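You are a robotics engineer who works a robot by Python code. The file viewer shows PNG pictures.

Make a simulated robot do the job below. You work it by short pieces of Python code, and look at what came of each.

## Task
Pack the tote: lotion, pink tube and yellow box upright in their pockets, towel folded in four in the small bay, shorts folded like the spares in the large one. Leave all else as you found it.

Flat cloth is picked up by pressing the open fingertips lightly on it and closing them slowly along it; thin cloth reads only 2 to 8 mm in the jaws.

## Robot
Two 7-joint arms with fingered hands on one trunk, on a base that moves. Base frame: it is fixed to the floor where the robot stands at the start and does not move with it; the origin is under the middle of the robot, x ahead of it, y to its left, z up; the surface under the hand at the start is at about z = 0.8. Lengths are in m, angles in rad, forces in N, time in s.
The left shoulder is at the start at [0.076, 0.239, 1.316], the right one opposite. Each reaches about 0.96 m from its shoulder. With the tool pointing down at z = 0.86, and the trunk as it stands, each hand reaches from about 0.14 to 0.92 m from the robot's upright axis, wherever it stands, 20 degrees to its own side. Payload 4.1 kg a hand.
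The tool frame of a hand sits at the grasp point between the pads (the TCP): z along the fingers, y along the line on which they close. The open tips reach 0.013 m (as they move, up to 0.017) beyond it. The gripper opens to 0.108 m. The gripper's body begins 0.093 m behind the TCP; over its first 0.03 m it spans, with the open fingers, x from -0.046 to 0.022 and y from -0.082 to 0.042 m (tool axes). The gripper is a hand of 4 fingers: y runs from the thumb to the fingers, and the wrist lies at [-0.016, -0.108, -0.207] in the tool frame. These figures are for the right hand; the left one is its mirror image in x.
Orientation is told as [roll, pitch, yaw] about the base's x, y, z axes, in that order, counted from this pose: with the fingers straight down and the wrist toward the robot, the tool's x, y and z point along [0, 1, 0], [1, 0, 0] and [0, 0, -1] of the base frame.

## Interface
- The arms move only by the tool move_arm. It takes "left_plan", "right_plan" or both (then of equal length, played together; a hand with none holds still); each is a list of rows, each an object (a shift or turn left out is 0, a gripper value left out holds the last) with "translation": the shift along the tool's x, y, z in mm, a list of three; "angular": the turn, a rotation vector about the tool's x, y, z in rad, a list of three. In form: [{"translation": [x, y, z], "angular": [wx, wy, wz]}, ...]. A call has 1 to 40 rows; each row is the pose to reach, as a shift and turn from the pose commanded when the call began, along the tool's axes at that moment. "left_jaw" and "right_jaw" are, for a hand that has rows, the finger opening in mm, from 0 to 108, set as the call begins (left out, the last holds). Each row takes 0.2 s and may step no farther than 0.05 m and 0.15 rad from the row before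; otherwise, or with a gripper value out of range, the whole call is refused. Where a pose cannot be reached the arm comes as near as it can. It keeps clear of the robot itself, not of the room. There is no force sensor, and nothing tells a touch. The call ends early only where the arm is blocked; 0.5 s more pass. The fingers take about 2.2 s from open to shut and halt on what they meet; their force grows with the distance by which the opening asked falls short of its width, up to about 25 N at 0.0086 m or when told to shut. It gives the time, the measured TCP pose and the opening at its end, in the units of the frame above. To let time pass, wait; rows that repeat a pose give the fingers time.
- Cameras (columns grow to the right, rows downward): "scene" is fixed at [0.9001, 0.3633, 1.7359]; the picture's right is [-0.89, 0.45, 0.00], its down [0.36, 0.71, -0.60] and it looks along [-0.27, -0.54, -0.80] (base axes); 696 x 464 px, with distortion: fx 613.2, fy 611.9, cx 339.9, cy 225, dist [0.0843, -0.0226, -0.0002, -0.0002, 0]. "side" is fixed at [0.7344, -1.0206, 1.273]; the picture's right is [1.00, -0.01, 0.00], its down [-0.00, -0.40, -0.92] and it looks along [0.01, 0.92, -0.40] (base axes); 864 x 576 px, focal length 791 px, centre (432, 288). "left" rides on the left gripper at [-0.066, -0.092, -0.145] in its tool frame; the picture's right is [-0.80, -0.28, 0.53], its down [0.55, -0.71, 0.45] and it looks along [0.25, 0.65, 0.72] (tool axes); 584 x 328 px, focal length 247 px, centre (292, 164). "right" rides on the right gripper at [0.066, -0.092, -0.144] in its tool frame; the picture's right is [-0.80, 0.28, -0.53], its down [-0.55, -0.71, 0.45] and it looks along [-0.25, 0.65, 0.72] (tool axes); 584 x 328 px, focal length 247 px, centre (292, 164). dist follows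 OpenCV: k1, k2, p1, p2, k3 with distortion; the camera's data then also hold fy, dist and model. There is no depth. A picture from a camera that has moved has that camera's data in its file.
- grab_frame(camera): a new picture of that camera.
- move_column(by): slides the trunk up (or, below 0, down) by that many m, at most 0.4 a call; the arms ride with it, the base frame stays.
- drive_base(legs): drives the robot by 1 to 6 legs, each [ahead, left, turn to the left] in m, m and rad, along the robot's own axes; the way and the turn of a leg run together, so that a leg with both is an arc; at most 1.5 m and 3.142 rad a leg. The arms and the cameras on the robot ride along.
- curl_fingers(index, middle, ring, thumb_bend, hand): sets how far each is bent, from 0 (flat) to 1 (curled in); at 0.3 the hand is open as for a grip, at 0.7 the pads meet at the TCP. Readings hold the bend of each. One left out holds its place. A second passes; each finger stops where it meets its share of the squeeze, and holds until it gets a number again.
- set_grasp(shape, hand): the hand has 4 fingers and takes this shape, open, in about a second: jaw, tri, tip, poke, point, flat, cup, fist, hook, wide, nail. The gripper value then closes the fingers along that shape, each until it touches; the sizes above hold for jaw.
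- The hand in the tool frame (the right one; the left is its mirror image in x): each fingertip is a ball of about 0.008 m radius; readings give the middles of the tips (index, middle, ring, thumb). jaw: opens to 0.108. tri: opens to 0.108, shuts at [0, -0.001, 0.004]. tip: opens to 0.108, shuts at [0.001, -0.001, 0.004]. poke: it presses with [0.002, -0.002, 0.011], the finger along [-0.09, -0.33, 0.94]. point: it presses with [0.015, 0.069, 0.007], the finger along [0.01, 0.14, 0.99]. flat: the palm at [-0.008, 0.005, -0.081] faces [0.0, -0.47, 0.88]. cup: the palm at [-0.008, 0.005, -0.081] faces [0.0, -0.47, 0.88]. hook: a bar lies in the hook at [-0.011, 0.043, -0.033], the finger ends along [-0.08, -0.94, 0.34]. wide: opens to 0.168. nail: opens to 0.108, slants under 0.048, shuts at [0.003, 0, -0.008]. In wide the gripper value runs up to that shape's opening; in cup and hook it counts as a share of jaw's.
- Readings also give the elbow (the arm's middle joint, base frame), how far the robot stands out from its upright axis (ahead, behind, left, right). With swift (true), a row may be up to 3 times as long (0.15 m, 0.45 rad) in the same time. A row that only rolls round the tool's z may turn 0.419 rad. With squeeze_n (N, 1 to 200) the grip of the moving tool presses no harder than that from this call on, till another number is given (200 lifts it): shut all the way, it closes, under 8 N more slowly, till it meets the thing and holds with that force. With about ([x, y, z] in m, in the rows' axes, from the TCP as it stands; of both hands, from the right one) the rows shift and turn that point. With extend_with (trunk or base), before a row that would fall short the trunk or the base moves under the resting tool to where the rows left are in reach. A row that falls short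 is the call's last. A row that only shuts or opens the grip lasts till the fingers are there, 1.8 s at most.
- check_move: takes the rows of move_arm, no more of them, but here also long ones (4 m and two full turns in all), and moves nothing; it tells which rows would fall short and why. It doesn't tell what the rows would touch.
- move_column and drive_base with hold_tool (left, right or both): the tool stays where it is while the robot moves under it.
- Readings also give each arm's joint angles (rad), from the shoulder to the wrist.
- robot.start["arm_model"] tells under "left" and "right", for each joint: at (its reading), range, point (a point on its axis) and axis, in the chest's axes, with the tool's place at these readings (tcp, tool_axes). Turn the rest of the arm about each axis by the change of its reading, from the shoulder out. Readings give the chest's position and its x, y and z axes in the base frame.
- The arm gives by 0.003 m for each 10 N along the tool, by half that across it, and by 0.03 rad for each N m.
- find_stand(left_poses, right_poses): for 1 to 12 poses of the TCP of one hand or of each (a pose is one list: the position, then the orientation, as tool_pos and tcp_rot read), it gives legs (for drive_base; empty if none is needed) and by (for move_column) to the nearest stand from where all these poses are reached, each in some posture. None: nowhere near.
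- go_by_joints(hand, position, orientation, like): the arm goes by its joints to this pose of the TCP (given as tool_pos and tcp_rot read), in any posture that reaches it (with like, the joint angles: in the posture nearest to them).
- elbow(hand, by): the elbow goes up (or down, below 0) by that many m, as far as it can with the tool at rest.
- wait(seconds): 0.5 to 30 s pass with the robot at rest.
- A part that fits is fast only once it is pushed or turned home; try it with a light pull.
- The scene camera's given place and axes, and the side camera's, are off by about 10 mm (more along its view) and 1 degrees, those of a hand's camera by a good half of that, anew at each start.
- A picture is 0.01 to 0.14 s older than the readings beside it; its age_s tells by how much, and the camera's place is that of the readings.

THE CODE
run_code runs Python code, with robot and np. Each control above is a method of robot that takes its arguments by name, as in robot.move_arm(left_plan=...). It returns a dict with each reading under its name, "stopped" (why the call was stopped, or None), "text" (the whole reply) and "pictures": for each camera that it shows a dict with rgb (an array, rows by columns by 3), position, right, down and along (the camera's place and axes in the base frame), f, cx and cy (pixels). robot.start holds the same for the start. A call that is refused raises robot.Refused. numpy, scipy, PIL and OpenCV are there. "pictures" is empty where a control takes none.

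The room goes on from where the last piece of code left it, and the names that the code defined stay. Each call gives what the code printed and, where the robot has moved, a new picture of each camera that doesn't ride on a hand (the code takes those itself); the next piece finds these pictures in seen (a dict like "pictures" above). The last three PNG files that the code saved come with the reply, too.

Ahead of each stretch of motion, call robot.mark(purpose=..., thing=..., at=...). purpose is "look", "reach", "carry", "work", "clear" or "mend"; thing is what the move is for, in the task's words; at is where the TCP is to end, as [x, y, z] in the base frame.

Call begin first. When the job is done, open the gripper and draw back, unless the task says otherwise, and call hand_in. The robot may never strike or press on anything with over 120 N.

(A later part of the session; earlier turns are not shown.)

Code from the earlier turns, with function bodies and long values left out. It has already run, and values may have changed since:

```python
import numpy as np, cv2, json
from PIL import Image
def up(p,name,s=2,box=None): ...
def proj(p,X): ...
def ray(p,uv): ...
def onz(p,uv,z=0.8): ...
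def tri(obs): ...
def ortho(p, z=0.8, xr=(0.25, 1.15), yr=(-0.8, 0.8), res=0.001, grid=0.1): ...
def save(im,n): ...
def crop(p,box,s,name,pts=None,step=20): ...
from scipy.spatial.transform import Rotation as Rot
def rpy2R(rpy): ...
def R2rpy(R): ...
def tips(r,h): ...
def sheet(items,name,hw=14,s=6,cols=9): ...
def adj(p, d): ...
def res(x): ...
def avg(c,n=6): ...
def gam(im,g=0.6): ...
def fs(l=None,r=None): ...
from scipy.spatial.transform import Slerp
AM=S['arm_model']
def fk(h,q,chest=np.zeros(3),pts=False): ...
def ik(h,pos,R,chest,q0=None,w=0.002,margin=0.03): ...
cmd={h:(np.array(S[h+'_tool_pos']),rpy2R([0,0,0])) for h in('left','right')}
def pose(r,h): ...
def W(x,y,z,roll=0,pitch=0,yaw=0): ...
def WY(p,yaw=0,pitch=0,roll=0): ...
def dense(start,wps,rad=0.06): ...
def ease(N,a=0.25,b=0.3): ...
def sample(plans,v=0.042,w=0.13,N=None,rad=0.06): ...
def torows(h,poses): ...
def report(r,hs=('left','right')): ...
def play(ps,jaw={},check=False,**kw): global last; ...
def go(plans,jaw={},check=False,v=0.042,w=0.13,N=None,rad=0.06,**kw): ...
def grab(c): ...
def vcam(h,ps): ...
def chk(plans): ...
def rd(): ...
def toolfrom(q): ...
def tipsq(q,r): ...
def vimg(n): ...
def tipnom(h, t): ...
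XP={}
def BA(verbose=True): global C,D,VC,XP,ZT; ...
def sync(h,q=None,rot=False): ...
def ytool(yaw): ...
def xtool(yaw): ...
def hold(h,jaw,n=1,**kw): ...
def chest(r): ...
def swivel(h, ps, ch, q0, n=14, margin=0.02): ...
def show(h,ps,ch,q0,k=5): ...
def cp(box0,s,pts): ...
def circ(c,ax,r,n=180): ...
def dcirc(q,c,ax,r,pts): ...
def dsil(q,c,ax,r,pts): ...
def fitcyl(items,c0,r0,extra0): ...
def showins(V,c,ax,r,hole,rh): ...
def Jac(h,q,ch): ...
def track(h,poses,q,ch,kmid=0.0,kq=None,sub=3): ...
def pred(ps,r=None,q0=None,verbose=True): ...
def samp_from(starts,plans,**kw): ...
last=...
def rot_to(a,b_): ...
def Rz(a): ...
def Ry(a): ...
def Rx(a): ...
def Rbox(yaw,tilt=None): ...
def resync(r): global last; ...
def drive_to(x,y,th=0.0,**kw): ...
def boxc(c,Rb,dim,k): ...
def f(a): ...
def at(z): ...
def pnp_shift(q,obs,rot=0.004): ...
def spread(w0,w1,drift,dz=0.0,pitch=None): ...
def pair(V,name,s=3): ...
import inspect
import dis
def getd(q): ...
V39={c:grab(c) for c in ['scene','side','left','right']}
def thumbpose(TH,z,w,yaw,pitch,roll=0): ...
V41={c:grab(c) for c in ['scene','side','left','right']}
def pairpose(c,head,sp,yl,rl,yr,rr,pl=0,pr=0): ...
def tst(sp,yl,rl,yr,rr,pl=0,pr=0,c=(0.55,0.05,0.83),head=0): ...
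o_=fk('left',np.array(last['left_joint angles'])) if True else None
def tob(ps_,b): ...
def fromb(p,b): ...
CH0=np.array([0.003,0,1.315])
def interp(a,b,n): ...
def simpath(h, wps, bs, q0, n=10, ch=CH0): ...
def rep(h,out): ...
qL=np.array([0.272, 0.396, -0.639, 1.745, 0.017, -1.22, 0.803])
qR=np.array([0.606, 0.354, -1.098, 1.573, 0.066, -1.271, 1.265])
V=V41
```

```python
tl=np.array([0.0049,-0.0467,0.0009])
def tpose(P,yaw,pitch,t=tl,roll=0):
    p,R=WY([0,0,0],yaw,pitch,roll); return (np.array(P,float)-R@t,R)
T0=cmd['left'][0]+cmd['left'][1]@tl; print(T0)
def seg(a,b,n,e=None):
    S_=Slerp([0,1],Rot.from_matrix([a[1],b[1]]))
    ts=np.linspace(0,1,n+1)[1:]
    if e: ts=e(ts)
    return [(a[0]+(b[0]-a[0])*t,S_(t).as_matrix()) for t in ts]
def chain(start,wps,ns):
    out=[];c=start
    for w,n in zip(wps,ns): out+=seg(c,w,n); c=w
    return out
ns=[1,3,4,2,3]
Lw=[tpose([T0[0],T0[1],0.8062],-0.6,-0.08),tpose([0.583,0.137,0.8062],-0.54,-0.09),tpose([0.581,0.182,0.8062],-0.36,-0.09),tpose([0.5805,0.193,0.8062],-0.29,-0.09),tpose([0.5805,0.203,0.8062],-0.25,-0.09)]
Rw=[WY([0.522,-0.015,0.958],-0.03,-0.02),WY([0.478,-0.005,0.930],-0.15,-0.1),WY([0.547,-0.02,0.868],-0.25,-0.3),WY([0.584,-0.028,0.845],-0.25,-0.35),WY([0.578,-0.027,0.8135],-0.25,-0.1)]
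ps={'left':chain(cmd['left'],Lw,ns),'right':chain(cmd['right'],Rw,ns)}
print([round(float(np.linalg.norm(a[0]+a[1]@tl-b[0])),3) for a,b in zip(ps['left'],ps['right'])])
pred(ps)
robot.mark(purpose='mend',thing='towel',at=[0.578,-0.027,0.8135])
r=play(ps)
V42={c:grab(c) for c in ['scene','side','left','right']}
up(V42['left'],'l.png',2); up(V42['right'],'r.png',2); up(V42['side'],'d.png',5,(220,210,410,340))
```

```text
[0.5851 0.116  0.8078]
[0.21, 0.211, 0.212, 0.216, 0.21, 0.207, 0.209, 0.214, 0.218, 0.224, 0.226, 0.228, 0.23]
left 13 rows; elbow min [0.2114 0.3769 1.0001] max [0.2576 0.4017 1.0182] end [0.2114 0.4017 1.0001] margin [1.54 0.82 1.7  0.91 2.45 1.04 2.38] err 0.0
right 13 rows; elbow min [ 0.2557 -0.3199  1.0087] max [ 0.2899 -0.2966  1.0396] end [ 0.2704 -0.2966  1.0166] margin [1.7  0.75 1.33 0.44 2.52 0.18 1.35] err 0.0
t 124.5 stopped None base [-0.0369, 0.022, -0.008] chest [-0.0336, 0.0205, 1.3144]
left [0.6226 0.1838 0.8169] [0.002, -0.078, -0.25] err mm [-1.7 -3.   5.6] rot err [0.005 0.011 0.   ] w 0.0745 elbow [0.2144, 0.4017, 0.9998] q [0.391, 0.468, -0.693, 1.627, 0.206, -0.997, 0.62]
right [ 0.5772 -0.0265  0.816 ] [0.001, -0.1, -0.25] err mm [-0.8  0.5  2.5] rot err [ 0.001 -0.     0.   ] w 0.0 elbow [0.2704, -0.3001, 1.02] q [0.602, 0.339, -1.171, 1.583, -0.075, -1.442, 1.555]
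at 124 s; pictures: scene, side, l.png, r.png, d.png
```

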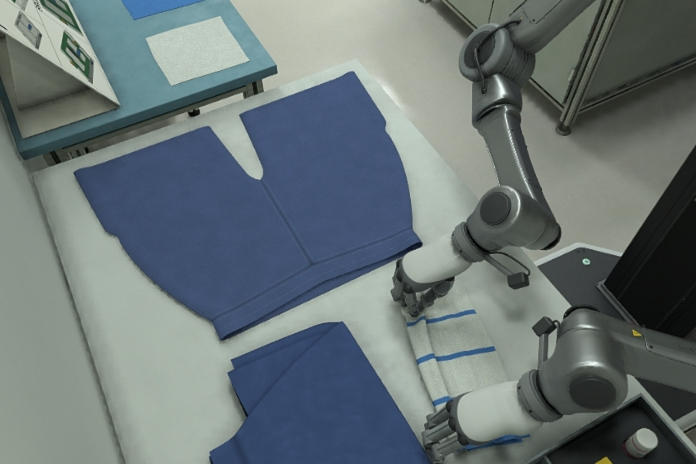

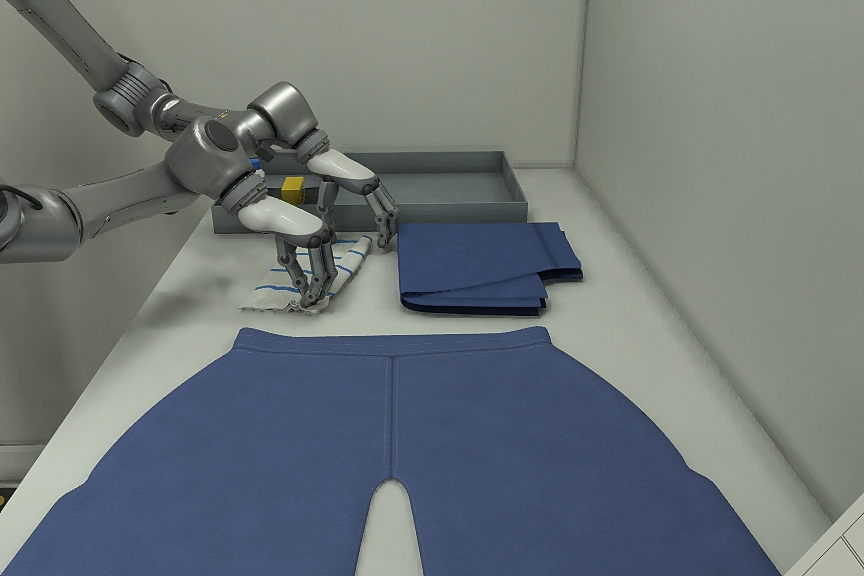

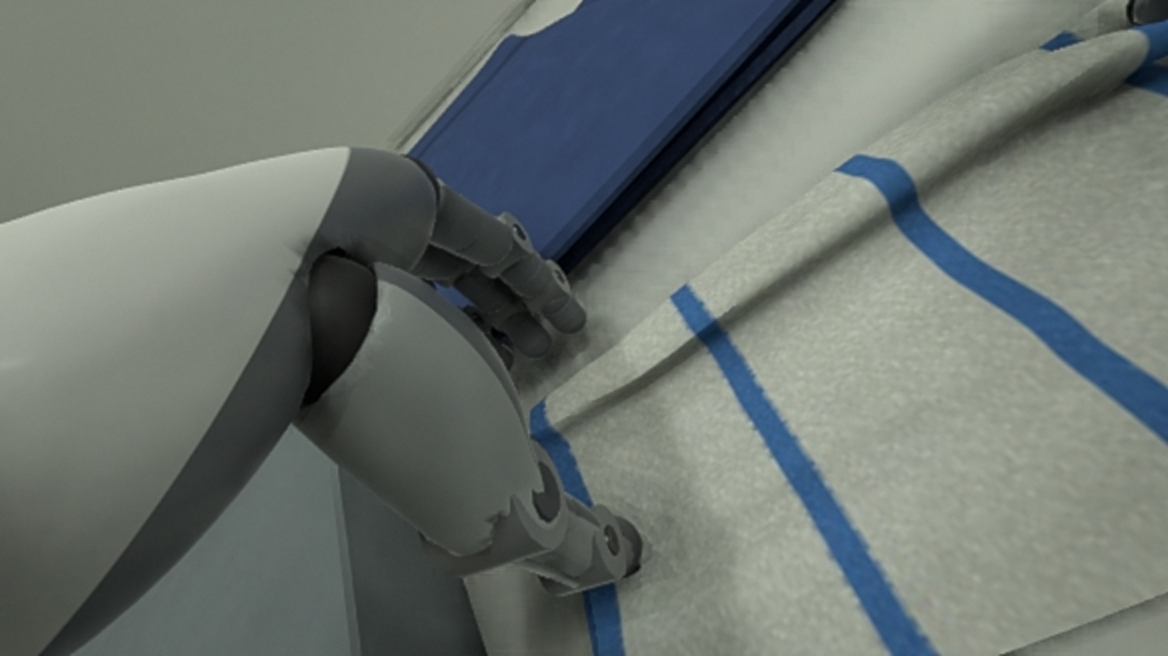

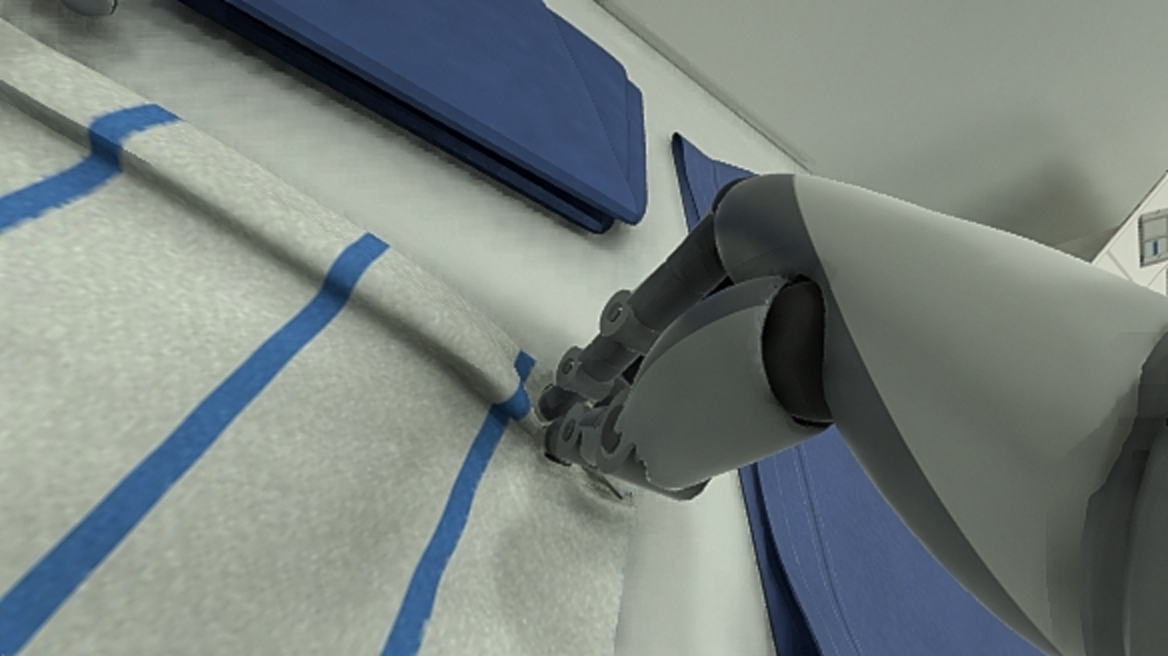

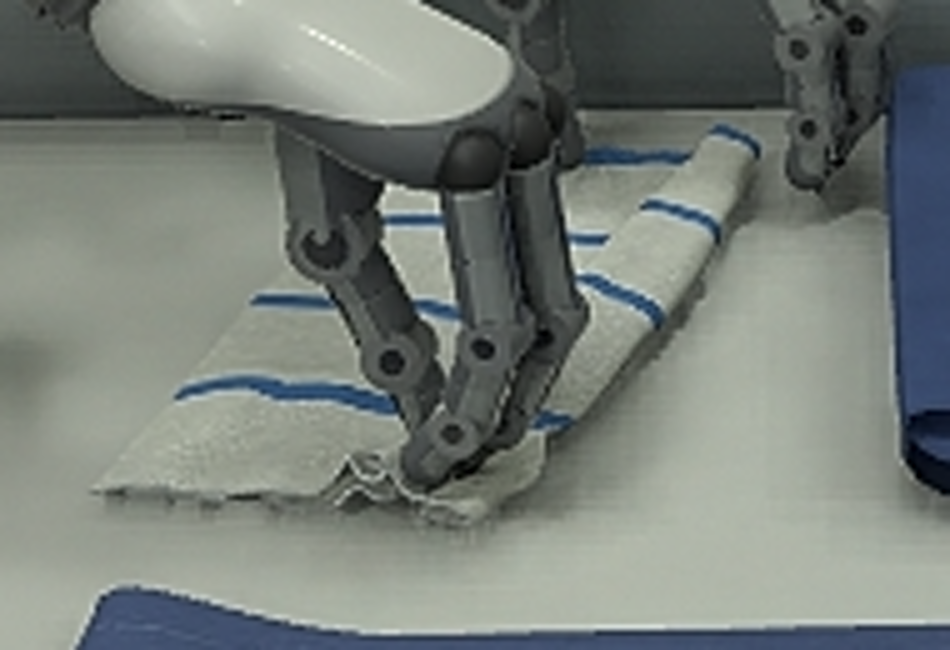

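```python
yw=-0.25; u=np.array([np.cos(yw),np.sin(yw),0])
pa=cmd['right'][0].copy(); pa[2]=0.8095
play({'right':[WY(pa,yw,-0.045)]})
rows={'right':[WY(pa+u*0.020*s,yw,-0.035) for s in [0.05,0.25,0.5,0.75,1.0,1.0]]}
r=play(rows,jaw={'right':42})
print(tips(r,'right'))
V43={c:grab(c) for c in ['scene','side','left','right']}
up(V43['left'],'l.png',2); up(V43['right'],'r.png',2); up(V43['side'],'d.png',5,(220,210,410,340))
```

```text
t 125.2 stopped None base [-0.037, 0.022, -0.008] chest [-0.0349, 0.0206, 1.3144]
right [ 0.579  -0.027   0.8134] [0.005, -0.046, -0.249] err mm [1.  0.  3.9] rot err [ 0.005 -0.002  0.001] w 0.0 elbow [0.273, -0.2984, 1.0213] q [0.613, 0.337, -1.145, 1.574, -0.005, -1.438, 1.522]
t 126.9 stopped None base [-0.0369, 0.022, -0.008] chest [-0.0351, 0.0217, 1.3146]
right [ 0.5967 -0.0314  0.8119] [0.009, -0.029, -0.251] err mm [-0.7  0.5  2.4] rot err [ 0.01   0.004 -0.001] w 0.0371 elbow [0.2812, -0.2956, 1.0294] q [0.634, 0.333, -1.124, 1.524, 0.031, -1.396, 1.497]
[[ 0.6192 -0.0291  0.8098]
 [ 0.6201 -0.0475  0.8096]
 [ 0.6147 -0.0634  0.8129]
 [ 0.5808 -0.0272  0.8103]]
at 127 s; pictures: scene, side, l.png, r.png, d.png
```

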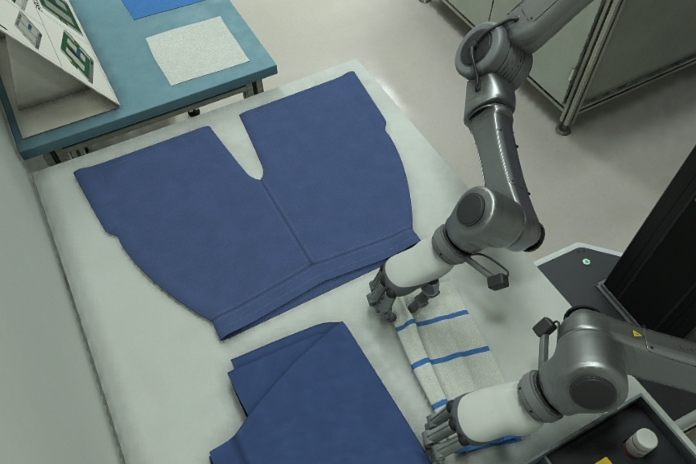

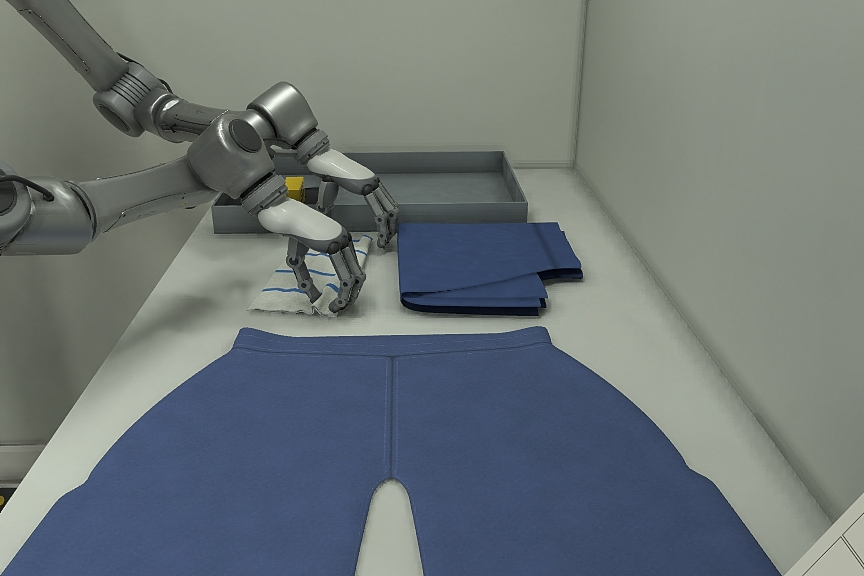

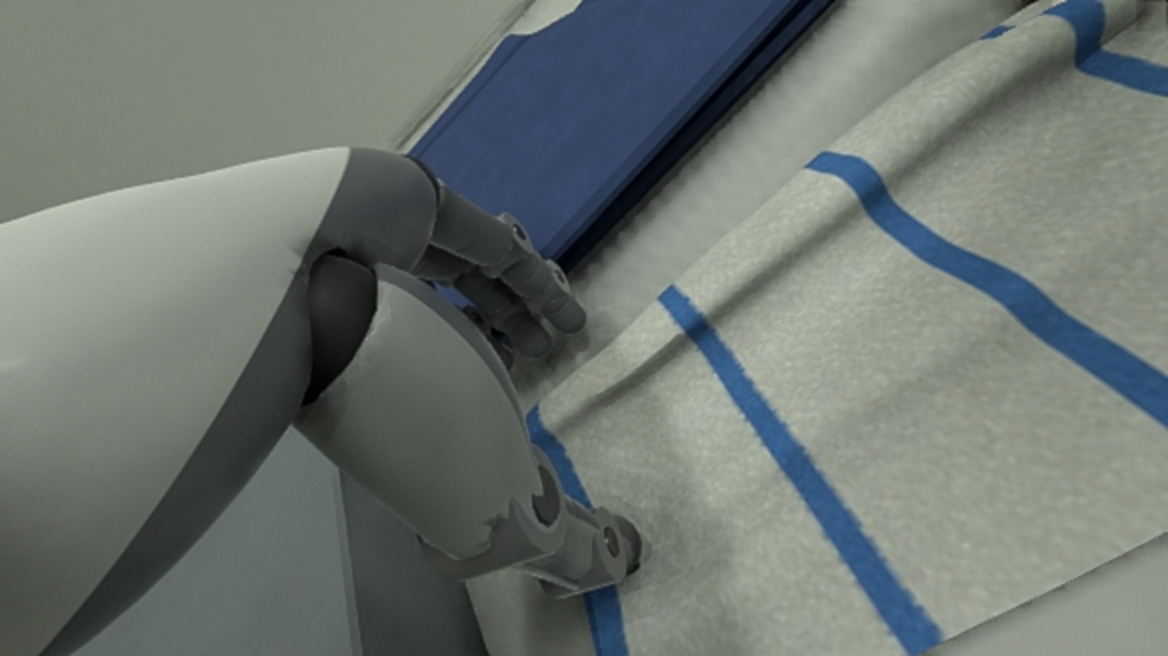

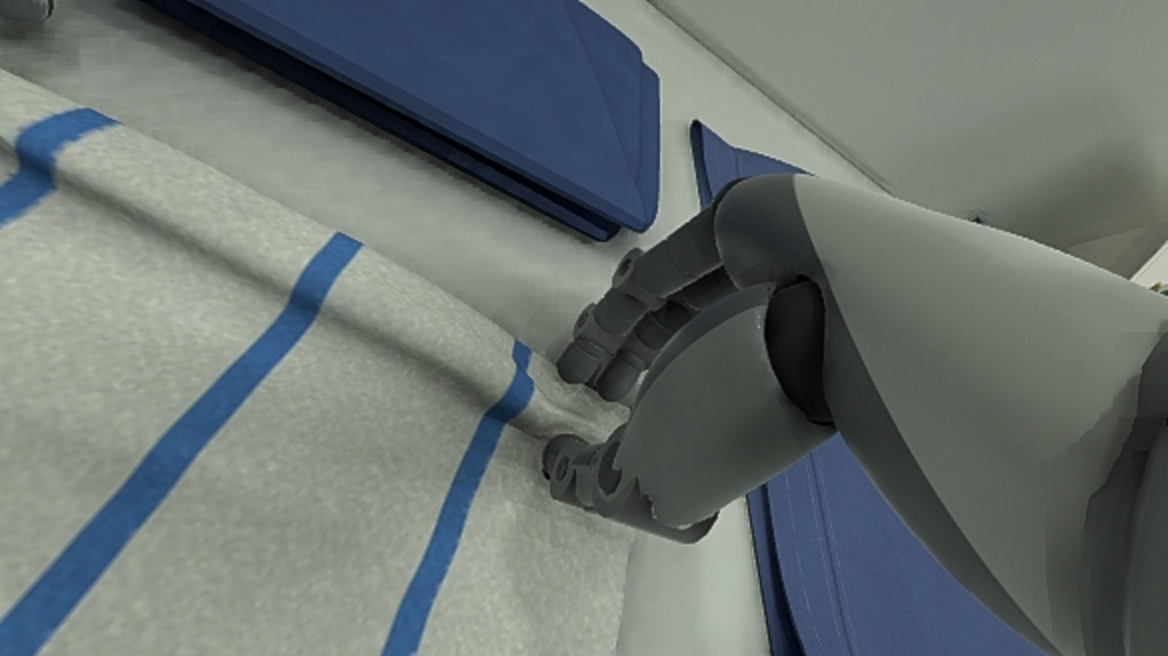

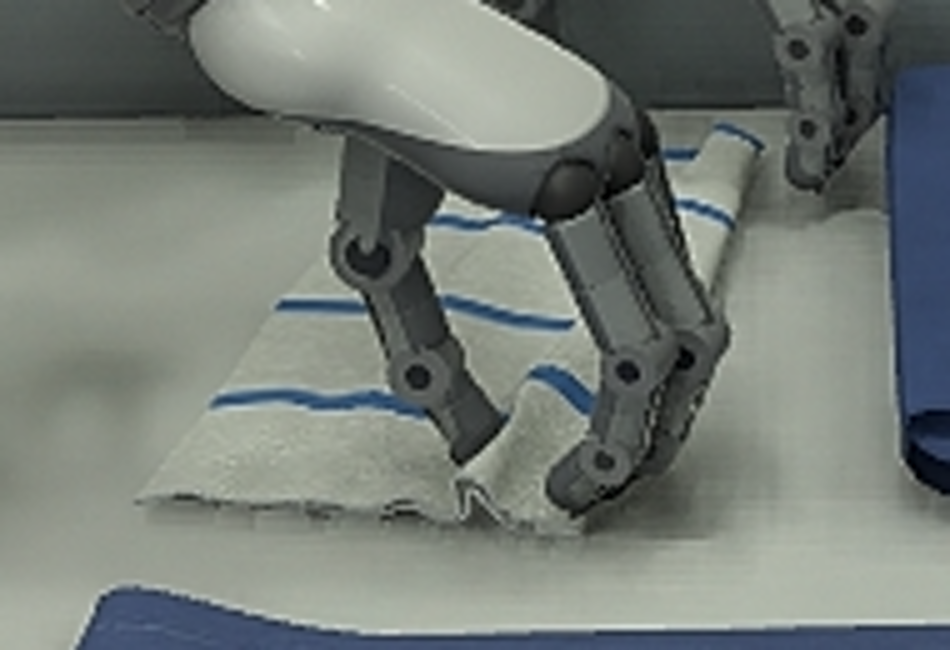

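```python
pa=cmd['right'][0].copy(); pa[2]=0.809
rows={'right':[WY(pa+u*0.008*s,yw,-0.035) for s in [0.3,0.7,1.0,1.0]]}
r=play(rows,jaw={'right':64})
print(tips(r,'right'))
V44={c:grab(c) for c in ['scene','side','left','right']}
up(V44['left'],'l.png',2); up(V44['right'],'r.png',2); up(V44['side'],'d.png',5,(220,210,410,340))
```

```text
t 128.6 stopped None base [-0.0369, 0.022, -0.008] chest [-0.0351, 0.0216, 1.3147]
right [ 0.606 -0.034  0.813] [0.008, -0.023, -0.25] err mm [ 0.9 -0.1  4. ] rot err [0.011 0.01  0.   ] w 0.0684 elbow [0.2865, -0.2947, 1.031] q [0.648, 0.332, -1.114, 1.503, 0.051, -1.386, 1.485]
[[ 0.6464 -0.0361  0.8087]
 [ 0.6409 -0.0532  0.8098]
 [ 0.638  -0.0697  0.8137]
 [ 0.5609 -0.0277  0.8088]]
at 129 s; pictures: scene, side, l.png, r.png, d.png
```

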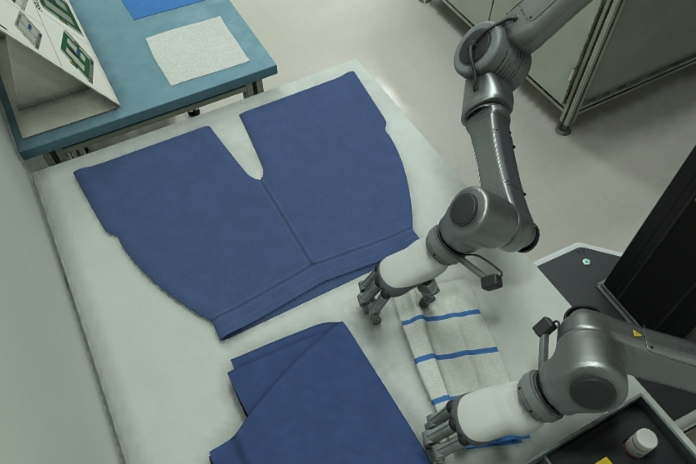

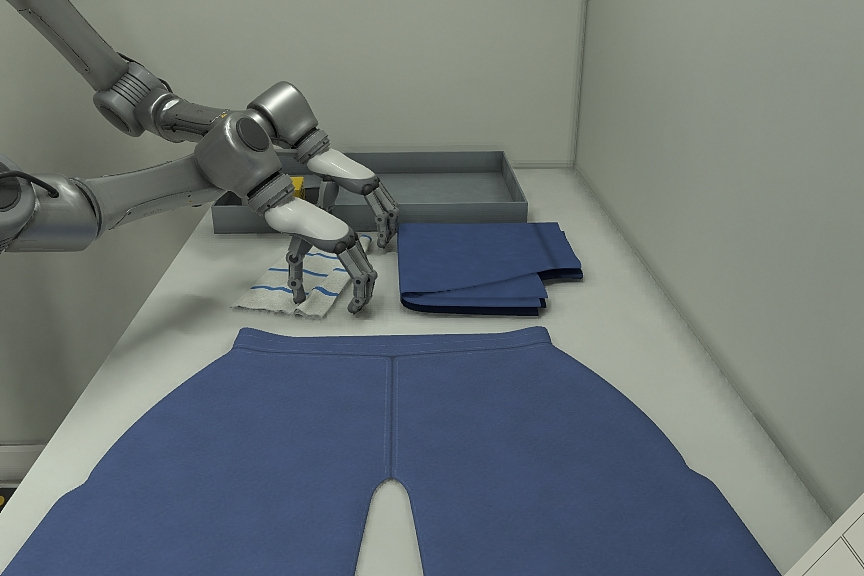

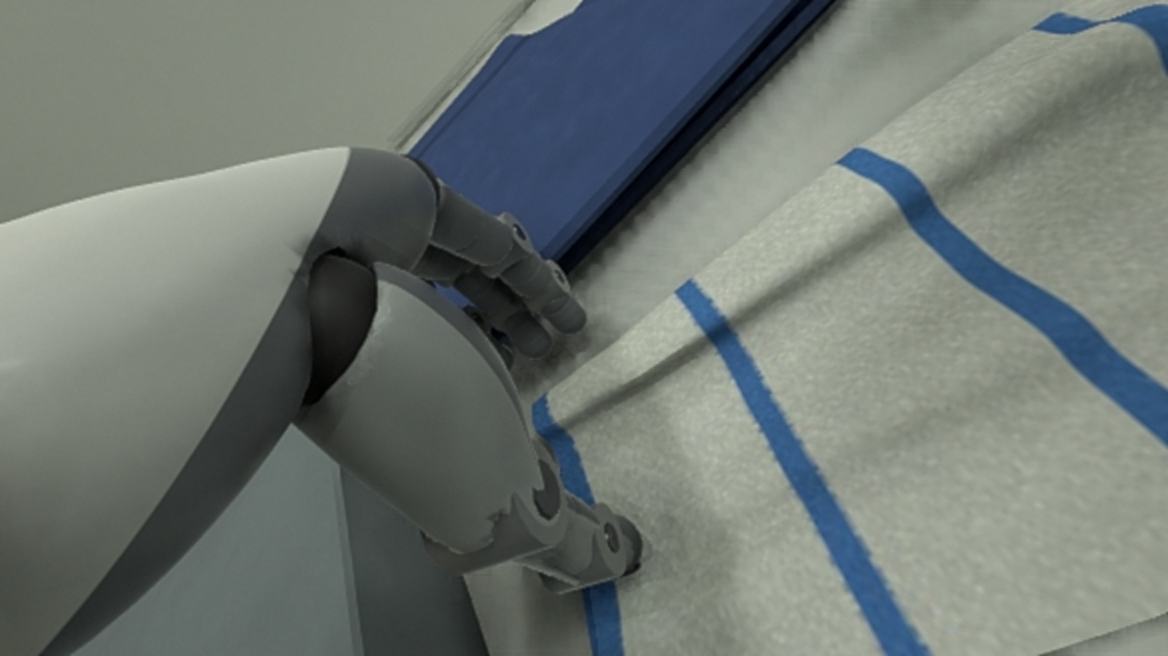

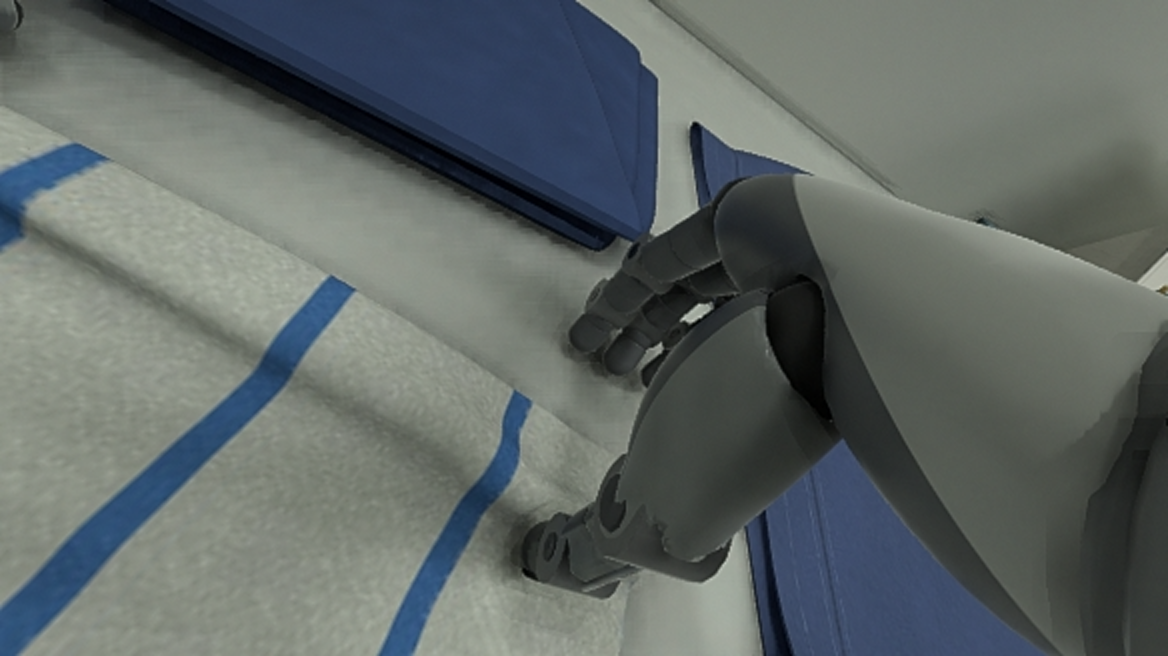

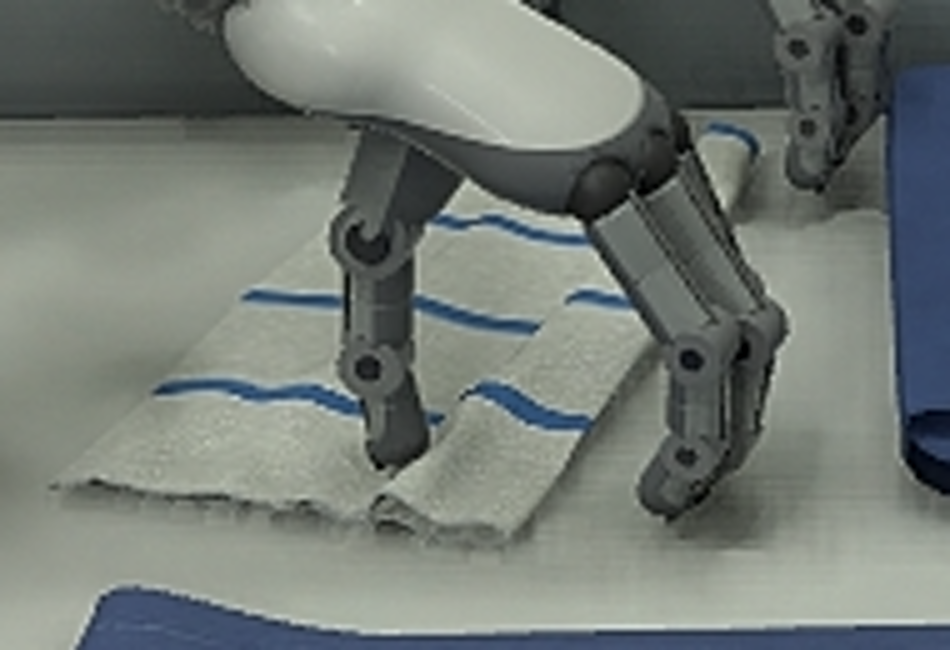

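```python
save(ortho(V44['scene'],0.804,(0.42,0.72),(-0.10,0.28),0.0004,0.02),'o.png')
for k in XP: print(k,np.round(XP[k],4))
```

```text
tw_fr [ 0.6527 -0.0532  0.8006]
s1f [0.651  0.0118 0.8006]
s2f [0.6534 0.0825 0.8007]
s3f [0.6493 0.1518 0.8007]
s4f [0.6462 0.2221 0.8005]
s1n [0.3748 0.0068 0.8006]
tote_nr [0.373  0.2548 0.8484]
T [ 0.6921 -0.1887  0.8046]
crotch [ 0.6995 -0.4156  0.8007]
bx_t_nl [ 1.0254 -0.2991  0.8579]
bx_t_fl [ 1.055  -0.3039  0.8583]
bx_t_nr [ 1.0126 -0.3752  0.8574]
bx_t_fr [ 1.0422 -0.3808  0.8583]
bx_b_nl [ 1.0256 -0.2993  0.8   ]
bx_b_nr [ 1.0123 -0.3752  0.7998]
lot [ 0.4025 -0.1558  0.8894]
tube [ 0.3999 -0.24    0.8695]
hem_nr [ 0.3913 -0.6133  0.8041]
hem_ni [ 0.6694 -0.606   0.7992]
hem_fi [ 0.7393 -0.6027  0.801 ]
pk_fl [0.5123 0.3859 0.8248]
hole_t [0.4243 0.3075 0.8242]
hole_l [0.4221 0.3799 0.8246]
pk_fr [0.5139 0.3031 0.8262]
pk_nr [0.4797 0.3019 0.8268]
s4n [0.3654 0.2174 0.8007]
s3n [0.3722 0.1467 0.8011]
at 129 s; pictures: o.png
```

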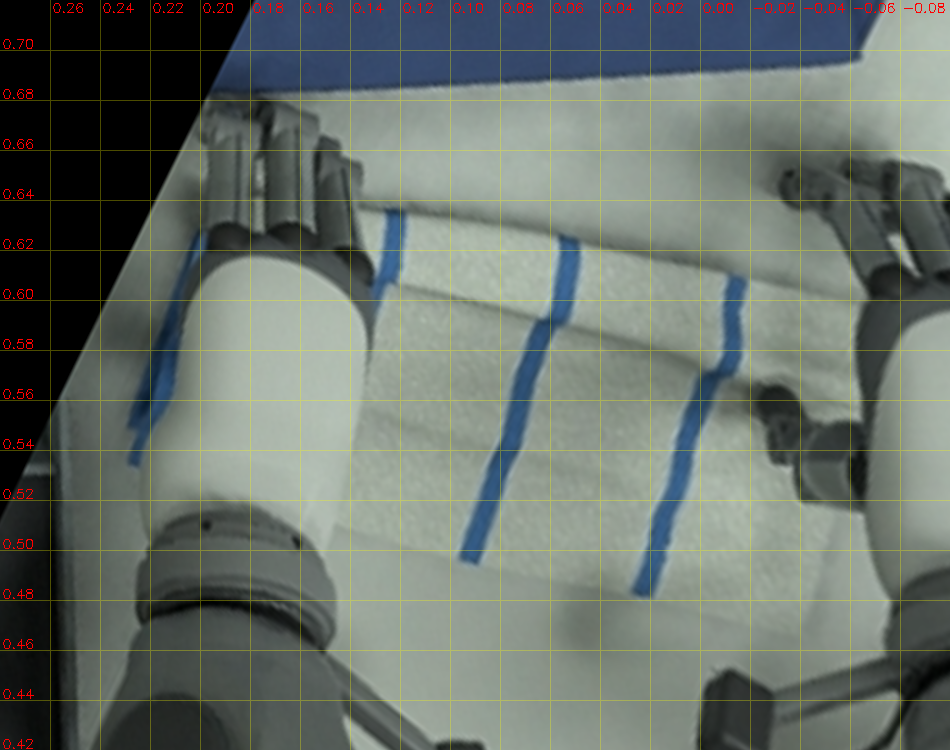

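```python
def camhull(q,hw=0.021,hh=0.021,d0=0.0,d1=0.024):
    p=np.array(q['position']);r_,d_,a_=[np.array(q[k]) for k in('right','down','along')]
    return np.array([p+i*hw*r_+j*hh*d_-k*a_ for i in(-1,1) for j in(-1,1) for k in(d0,d1)])
def drawpts(q,P,box,s,name):
    im=np.ascontiguousarray(q['rgb'][box[1]:box[3],box[0]:box[2]])
    im=cv2.resize(im,None,fx=s,fy=s,interpolation=cv2.INTER_CUBIC)
    im=(255*(im/255.)**0.6).astype(np.uint8)
    for X in P:
        uv=np.array(proj(q,X)).ravel()
        cv2.circle(im,(int((uv[0]-box[0]+0.5)*s),int((uv[1]-box[1]+0.5)*s)),3,(255,0,0),-1)
    Image.fromarray(im).save(name)
H=camhull(V39['left'])
drawpts(V39['right'],H,(0,120,220,328),4,'a.png')
drawpts(V44['scene'],np.r_[camhull(V44['left']),camhull(V44['right'])],(440,230,600,400),6,'b.png')
drawpts(V42['side'],np.r_[camhull(V42['left']),camhull(V42['right'])],(180,90,340,220),6,'c.png')
```

```text
at 129 s; pictures: a.png, b.png, c.png
```

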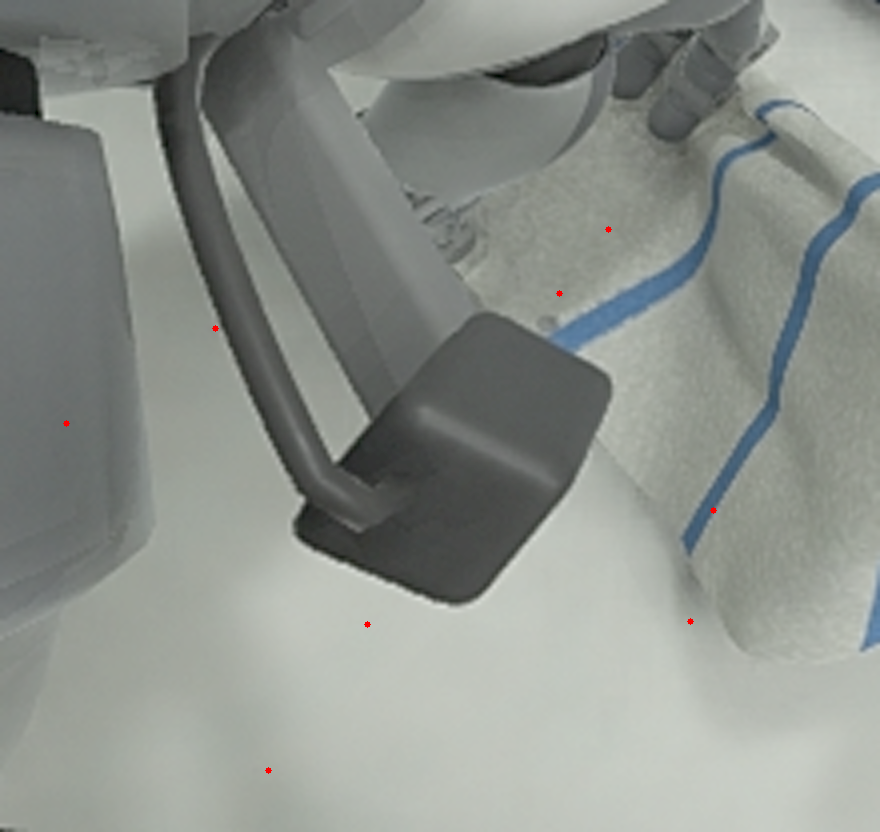

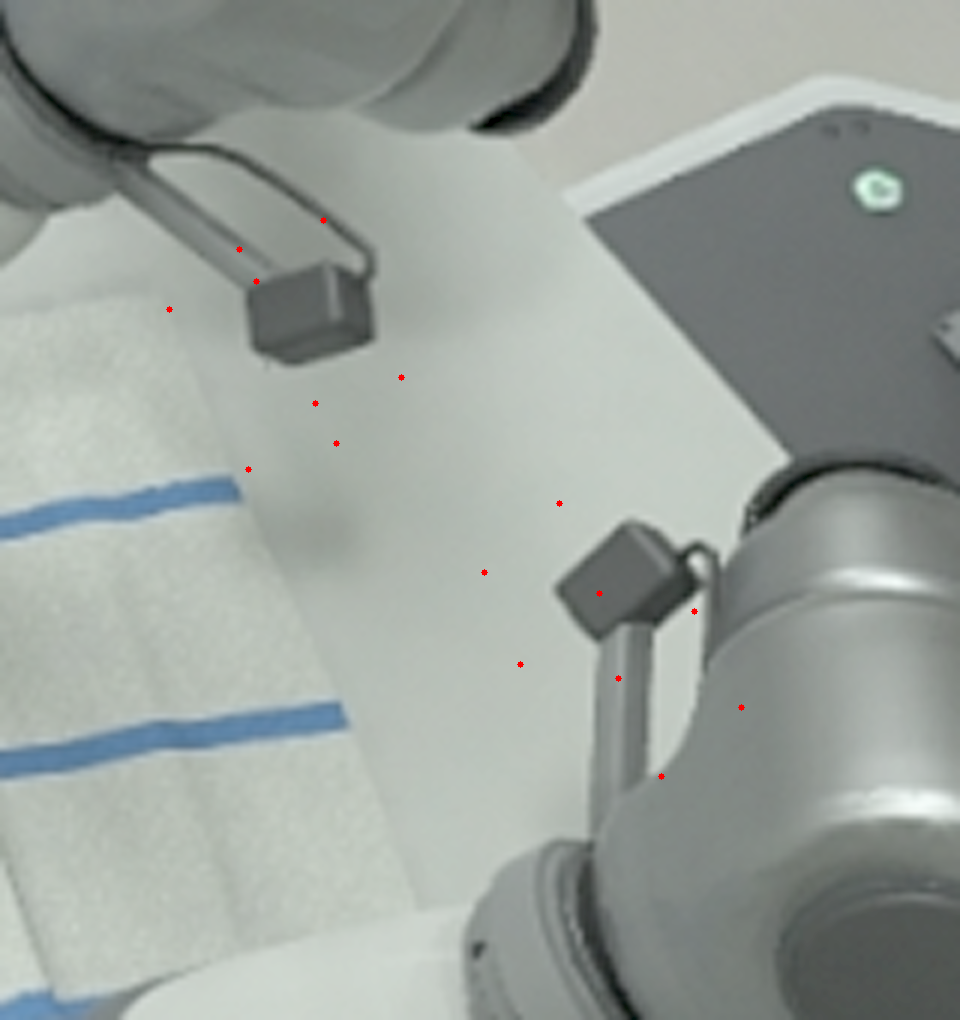

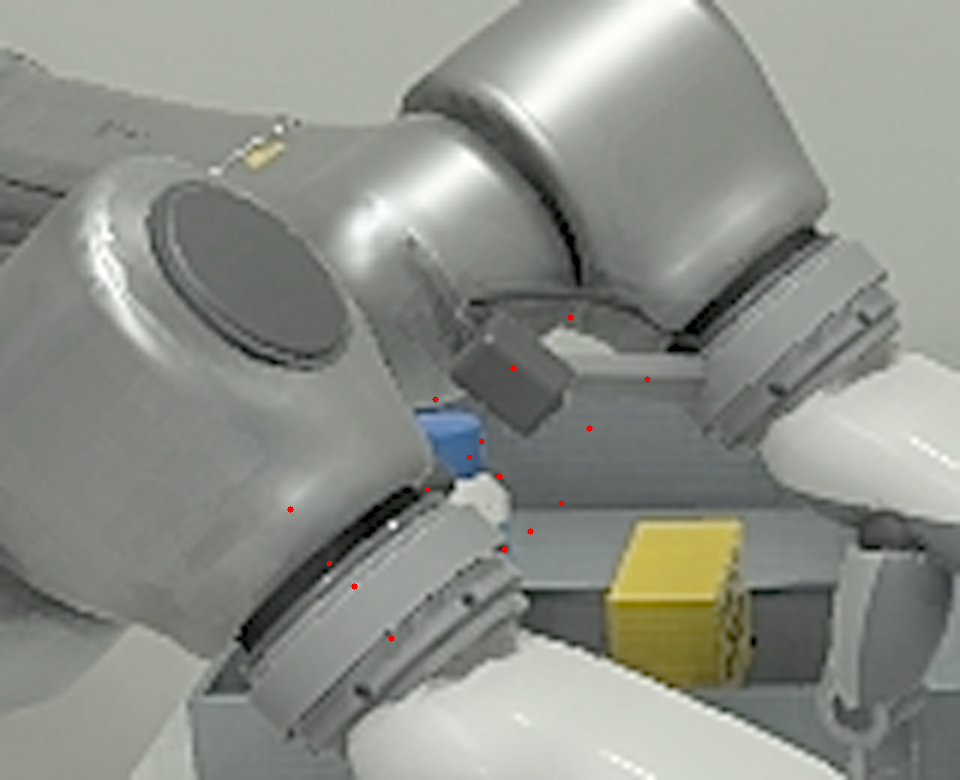

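```python
def pp(c,head,sp=0.095,pitch=0.0,psi=0.2,phi=0.2,hp=-0.047):
    c=np.array(c,float); l=np.array([-np.sin(head),np.cos(head),0]); G=Rz(head)@Ry(pitch)
    return {'left':(c+l*sp/2,G@rpy2R([-phi,hp,-psi])),'right':(c-l*sp/2,G@rpy2R([phi,hp,psi]))}
def camgap(P):
    a=P['left'][0]+P['left'][1]@np.array([-0.071,-0.105,-0.158]); b=P['right'][0]+P['right'][1]@np.array([0.071,-0.105,-0.158])
    return np.linalg.norm(a-b)-0.036
hd=1.29; cen=(0.565,0.075)
print(camgap(pp([*cen,0.81],hd)))
bnow=tuple(last['robot x, y, heading'])
qs_={h:np.array(last[h+'_joint angles']) for h in ('left','right')}
for b1,b2 in [((0.09,-0.24,0.7),(0.10,0.02,0.7)),((0.10,-0.27,0.8),(0.10,0.01,0.8)),((0.06,-0.22,0.6),(0.10,0.03,0.6))]:
    print(b1,b2)
    seq=[(pp([*cen,0.90],hd),b1),(pp([*cen,0.81],hd),b1),(pp([*cen,1.03],1.45,pitch=-0.3),b1),(pp([0.45,0.36,1.03],1.59,pitch=-0.3),b2),(pp([0.453,0.415,0.95],1.59,pitch=-0.1),b2),(pp([0.452,0.56,0.85],1.59,pitch=0.15),b2)]
    for h in ('left','right'):
        rep(h,simpath(h,[s_[0][h] for s_ in seq],[s_[1] for s_ in seq],qs_[h]))
dis.dis(drive_to)
```

```text
0.028961333648669048
(0.09, -0.24, 0.7) (0.1, 0.02, 0.7)
   left q [ 0.25 -0.07 -0.8   1.79 -0.47 -1.6   1.23] elb [0.111 0.022 0.952] err 0.0000 mar 0.33(2)
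   left q [ 0.2  -0.03 -0.84  1.59 -0.5  -1.37  1.37] elb [0.085 0.021 0.944] err 0.0000 mar 0.34(2)
   left q [ 0.39 -0.18 -0.89  1.83 -0.83 -1.87  1.19] elb [0.172 0.01  0.976] err 0.0000 mar 0.14(6)
   left q [ 0.21 -0.06 -0.96  2.14 -1.   -2.01  1.13] elb [0.105 0.27  0.946] err 0.0015 mar 0.00(6)
   left q [ 0.11  0.02 -0.76  2.1  -0.7  -1.81  1.23] elb [0.059 0.28  0.937] err 0.0000 mar 0.01(6)
   left q [ 0.17  0.18 -0.37  1.85 -0.18 -1.51  1.19] elb [0.038 0.351 0.946] err 0.0000 mar 0.22(6)
   right q [ 0.83  0.91 -1.25  1.89  0.95 -0.63  0.52] elb [ 0.661 -0.393  1.175] err 0.0000 mar 0.62(4)
   right q [ 0.75  0.8  -1.3   1.7   0.9  -0.51  0.43] elb [ 0.638 -0.379  1.127] err 0.0000 mar 0.64(4)
   right q [ 0.92  1.1  -1.2   2.08  1.09 -0.41  0.34] elb [ 0.677 -0.434  1.242] err 0.0000 mar 0.44(4)
   right q [ 0.87  0.9  -1.18  2.21  0.83 -0.59  0.5 ] elb [ 0.676 -0.123  1.185] err 0.0000 mar 0.31(4)
   right q [ 0.99  0.7  -1.31  1.91  0.99 -0.65  0.43] elb [ 0.667 -0.035  1.178] err 0.0000 mar 0.33(4)
   right q [ 1.19  0.11 -1.37  0.93  1.55 -0.76 -0.1 ] elb [0.548 0.167 1.175] err 0.0000 mar 0.52(2)
(0.1, -0.27, 0.8) (0.1, 0.01, 0.8)
   left q [ 0.3  -0.07 -0.81  1.75 -0.41 -1.55  1.2 ] elb [0.108 0.001 0.957] err 0.0000 mar 0.33(2)
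   left q [ 0.24 -0.04 -0.85  1.55 -0.44 -1.32  1.32] elb [ 0.084 -0.002  0.949] err 0.0000 mar 0.33(2)
   left q [ 0.42 -0.18 -0.9   1.81 -0.77 -1.81  1.18] elb [ 0.163 -0.009  0.98 ] err 0.0000 mar 0.19(6)
   left q [ 0.25 -0.08 -0.99  2.08 -0.94 -1.98  1.14] elb [0.097 0.261 0.951] err 0.0000 mar 0.03(6)
   left q [ 0.17 -0.01 -0.79  2.03 -0.66 -1.78  1.22] elb [0.056 0.27  0.941] err 0.0000 mar 0.05(6)
   left q [ 0.25  0.14 -0.43  1.76 -0.17 -1.49  1.17] elb [0.04  0.342 0.953] err 0.0000 mar 0.25(6)
   right q [ 0.77  0.96 -1.21  1.92  0.87 -0.64  0.61] elb [ 0.681 -0.393  1.171] err 0.0000 mar 0.59(4)
   right q [ 0.68  0.84 -1.25  1.72  0.8  -0.52  0.53] elb [ 0.657 -0.381  1.123] err 0.0000 mar 0.61(4)
   right q [ 0.84  1.15 -1.15  2.1   0.95 -0.42  0.48] elb [ 0.698 -0.434  1.236] err 0.0000 mar 0.41(4)
   right q [ 0.8   1.   -1.14  2.25  0.76 -0.58  0.58] elb [ 0.688 -0.119  1.189] err 0.0000 mar 0.27(4)
   right q [ 0.93  0.8  -1.28  1.96  0.93 -0.64  0.49] elb [ 0.68  -0.03   1.179] err 0.0000 mar 0.29(4)
   right q [ 1.16  0.26 -1.38  1.06  1.49 -0.73  0.01] elb [0.574 0.165 1.174] err 0.0000 mar 0.61(4)
(0.06, -0.22, 0.6) (0.1, 0.03, 0.6)
   left q [ 0.26 -0.07 -0.75  1.76 -0.5  -1.62  1.28] elb [0.112 0.04  0.953] err 0.0000 mar 0.33(2)
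   left q [ 0.21 -0.03 -0.79  1.57 -0.52 -1.4   1.42] elb [0.086 0.042 0.945] err 0.0000 mar 0.33(2)
   left q [ 0.42 -0.18 -0.84  1.79 -0.85 -1.9   1.23] elb [0.174 0.026 0.98 ] err 0.0000 mar 0.11(6)
   left q [ 0.14 -0.06 -0.92  2.18 -1.08 -2.01  1.11] elb [0.111 0.268 0.941] err 0.0026 mar 0.00(6)
   left q [ 0.04  0.02 -0.7   2.16 -0.76 -1.82  1.22] elb [0.061 0.281 0.933] err 0.0000 mar 0.01(6)
   left q [ 0.08  0.18 -0.29  1.93 -0.21 -1.53  1.19] elb [0.039 0.353 0.941] err 0.0000 mar 0.22(6)
   right q [ 0.93  0.84 -1.3   1.79  1.13 -0.61  0.34] elb [ 0.622 -0.389  1.186] err 0.0000 mar 0.69(6)
   right q [ 0.85  0.73 -1.36  1.59  1.12 -0.49  0.22] elb [ 0.602 -0.37   1.14 ] err 0.0000 mar 0.74(4)
   right q [ 1.02  1.02 -1.23  1.97  1.39 -0.42  0.05] elb [ 0.636 -0.431  1.251] err 0.0000 mar 0.54(4)
   right q [ 0.93  0.8  -1.2   2.16  0.91 -0.6   0.42] elb [ 0.661 -0.127  1.18 ] err 0.0000 mar 0.35(4)
   right q [ 1.04  0.6  -1.33  1.86  1.06 -0.66  0.35] elb [ 0.651 -0.039  1.175] err 0.0000 mar 0.38(4)
   right q [ 1.22 -0.04 -1.33  0.76  1.6  -0.81 -0.24] elb [0.514 0.173 1.175] err 0.0000 mar 0.36(2)
  7           RESUME                   0

  8           LOAD_GLOBAL              0 (last)
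              LOAD_CONST               1 ('robot x, y, heading')
              BINARY_SUBSCR
              UNPACK_SEQUENCE          3
              STORE_FAST_STORE_FAST   69 (bx, by)
              STORE_FAST               6 (bt)
              LOAD_GLOBAL              3 (Rz + NULL)
              LOAD_FAST                6 (bt)
              UNARY_NEGATIVE
              CALL                     1
              LOAD_GLOBAL              4 (np)
              LOAD_ATTR                7 (array + NULL|self)
              LOAD_FAST_LOAD_FAST      4 (x, bx)
              BINARY_OP               10 (-)
              LOAD_FAST_LOAD_FAST     21 (y, by)
              BINARY_OP               10 (-)
              LOAD_CONST               2 (0)
              BUILD_LIST               3
              CALL                     1
              BINARY_OP                4 (@)
              STORE_FAST               7 (d)

  9           LOAD_FAST_LOAD_FAST     38 (th, bt)
              BINARY_OP               10 (-)
              STORE_FAST               8 (dth)

 10           LOAD_GLOBAL              9 (abs + NULL)
              LOAD_FAST                8 (dth)
              CALL                     1
              LOAD_CONST               3 (0.01)
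              COMPARE_OP              18 (bool(<))
              POP_JUMP_IF_FALSE        2 (to L1)
              LOAD_CONST               4 (0.0)
              STORE_FAST               8 (dth)

 11   L1:     LOAD_GLOBAL             10 (robot)
              LOAD_ATTR               12 (drive_base)
              PUSH_NULL
              LOAD_CONST               7 (())
              LOAD_CONST               5 ('legs')
              LOAD_GLOBAL             15 (float + NULL)
              LOAD_FAST                7 (d)
              LOAD_CONST               2 (0)
              BINARY_SUBSCR
              CALL                     1
              LOAD_GLOBAL             15 (float + NULL)
              LOAD_FAST                7 (d)
              LOAD_CONST               6 (1)
              BINARY_SUBSCR
              CALL                     1
              LOAD_GLOBAL             15 (float + NULL)
              LOAD_FAST                8 (dth)
              CALL                     1
              BUILD_LIST               3
              BUILD_LIST               1
              BUILD_MAP                1
              LOAD_FAST                3 (kw)
              DICT_MERGE               1
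              CALL_FUNCTION_EX         1
              STORE_FAST               9 (r)
              LOAD_GLOBAL             17 (resync + NULL)
              LOAD_FAST                9 (r)
              CALL                     1
              POP_TOP
              LOAD_FAST                9 (r)
              RETURN_VALUE
at 129 s; pictures: none, as the robot has not moved
```

```python
def drive_arc(x,y,th,**kw):
    bx,by,bt=last['robot x, y, heading']
    d=(Rz(-bt)@np.array([x-bx,y-by,0]))[:2]; t=th-bt
    if abs(t)<0.01: al=d; t=0.0
    else:
        Vm=np.array([[np.sin(t),-(1-np.cos(t))],[1-np.cos(t),np.sin(t)]])/t; al=np.linalg.solve(Vm,d)
    r=robot.drive_base(legs=[[float(al[0]),float(al[1]),float(t)]],**kw); resync(r); return r
def rebase(P,bfrom,bto):
    p,R=tob([P],bfrom)[0]; return (fromb(p,bto),Rz(bto[2])@R)
b1=(0.10,-0.26,0.8); bnow=tuple(last['robot x, y, heading'])
PP=pp([*cen,0.885],hd,sp=0.11)
tgt={h:rebase(PP[h],b1,bnow) for h in PP}
pl={h:[(cmd[h][0]+[0,0,0.045],cmd[h][1]),tgt[h]] for h in PP}
ps=sample(pl,rad=0.03)
print([round(camgap({'left':a,'right':b}),3) for a,b in zip(ps['left'],ps['right'])])
print([round(a[0][2],3) for a in ps['left']],[round(a[0][2],3) for a in ps['right']])
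pred(ps)
robot.mark(purpose='reach',thing='towel',at=[cen[0],cen[1],0.885])
# first rows lift with the fingers as they are
r=play({h:ps[h][:2] for h in ps}) if False else None
```

```text
[np.float64(0.053), np.float64(0.055), np.float64(0.055), np.float64(0.046), np.float64(0.042), np.float64(0.04), np.float64(0.039), np.float64(0.039), np.float64(0.04), np.float64(0.042), np.float64(0.043), np.float64(0.044)]
[np.float64(0.823), np.float64(0.843), np.float64(0.858), np.float64(0.862), np.float64(0.866), np.float64(0.869), np.float64(0.873), np.float64(0.876), np.float64(0.88), np.float64(0.882), np.float64(0.884), np.float64(0.885)] [np.float64(0.823), np.float64(0.846), np.float64(0.856), np.float64(0.86), np.float64(0.864), np.float64(0.868), np.float64(0.872), np.float64(0.876), np.float64(0.879), np.float64(0.882), np.float64(0.884), np.float64(0.885)]
left 12 rows; elbow min [0.1543 0.2097 0.9532] max [0.2156 0.4062 1.0067] end [0.1543 0.2097 0.9534] margin [1.43 0.34 1.72 0.72 2.44 0.48 1.78] err 0.0
right 12 rows; elbow min [ 0.2615 -0.4881  1.033 ] max [ 0.2908 -0.293   1.1641] end [ 0.2658 -0.4881  1.1641] margin [1.77 0.75 1.38 0.61 1.99 0.55 1.52] err 0.0
at 129 s; pictures: none, as the robot has not moved
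```

```python
r=play(ps)
r=drive_arc(*b1)
V45={c:grab(c) for c in ['scene','side','left','right']}
up(V45['left'],'l.png',2); up(V45['right'],'r.png',2)
```

```text
t 132.2 stopped None base [-0.0369, 0.022, -0.008] chest [-0.0326, 0.0183, 1.3148]
left [ 0.5    -0.0368  0.8847] [-0.197, -0.047, 0.282] err mm [-1.1 -2.8 -0.3] rot err [0.003 0.001 0.   ] w 0.0712 elbow [0.2081, 0.2618, 0.9691] q [0.415, 0.112, -1.023, 1.801, -0.26, -1.618, 1.464]
right [ 0.5511 -0.1319  0.8852] [0.2, -0.047, 0.681] err mm [-1.  -0.5  0.2] rot err [-0.     0.    -0.001] w 0.0642 elbow [0.2645, -0.4909, 1.1647] q [0.737, 0.965, -1.203, 1.92, 0.845, -0.625, 0.6]
t 134.8 stopped None base [0.0953, -0.2562, 0.807] chest [0.1025, -0.2559, 1.3151]
left [0.5066 0.0955 0.8852] [-0.199, -0.045, 1.098] err mm [0. 0. 0.] rot err [0. 0. 0.] w 0.0712 elbow [0.0882, 0.086, 0.9698] q [0.415, 0.113, -1.021, 1.803, -0.258, -1.618, 1.463]
right [0.6109 0.0693 0.8863] [0.2, -0.047, 1.501] err mm [0. 0. 0.] rot err [0. 0. 0.] w 0.0642 elbow [0.6789, -0.3841, 1.1599] q [0.735, 0.963, -1.201, 1.92, 0.841, -0.627, 0.602]
[0.67, 0.289, 0.316, 0.58]
at 135 s; pictures: scene, side, l.png, r.png
```

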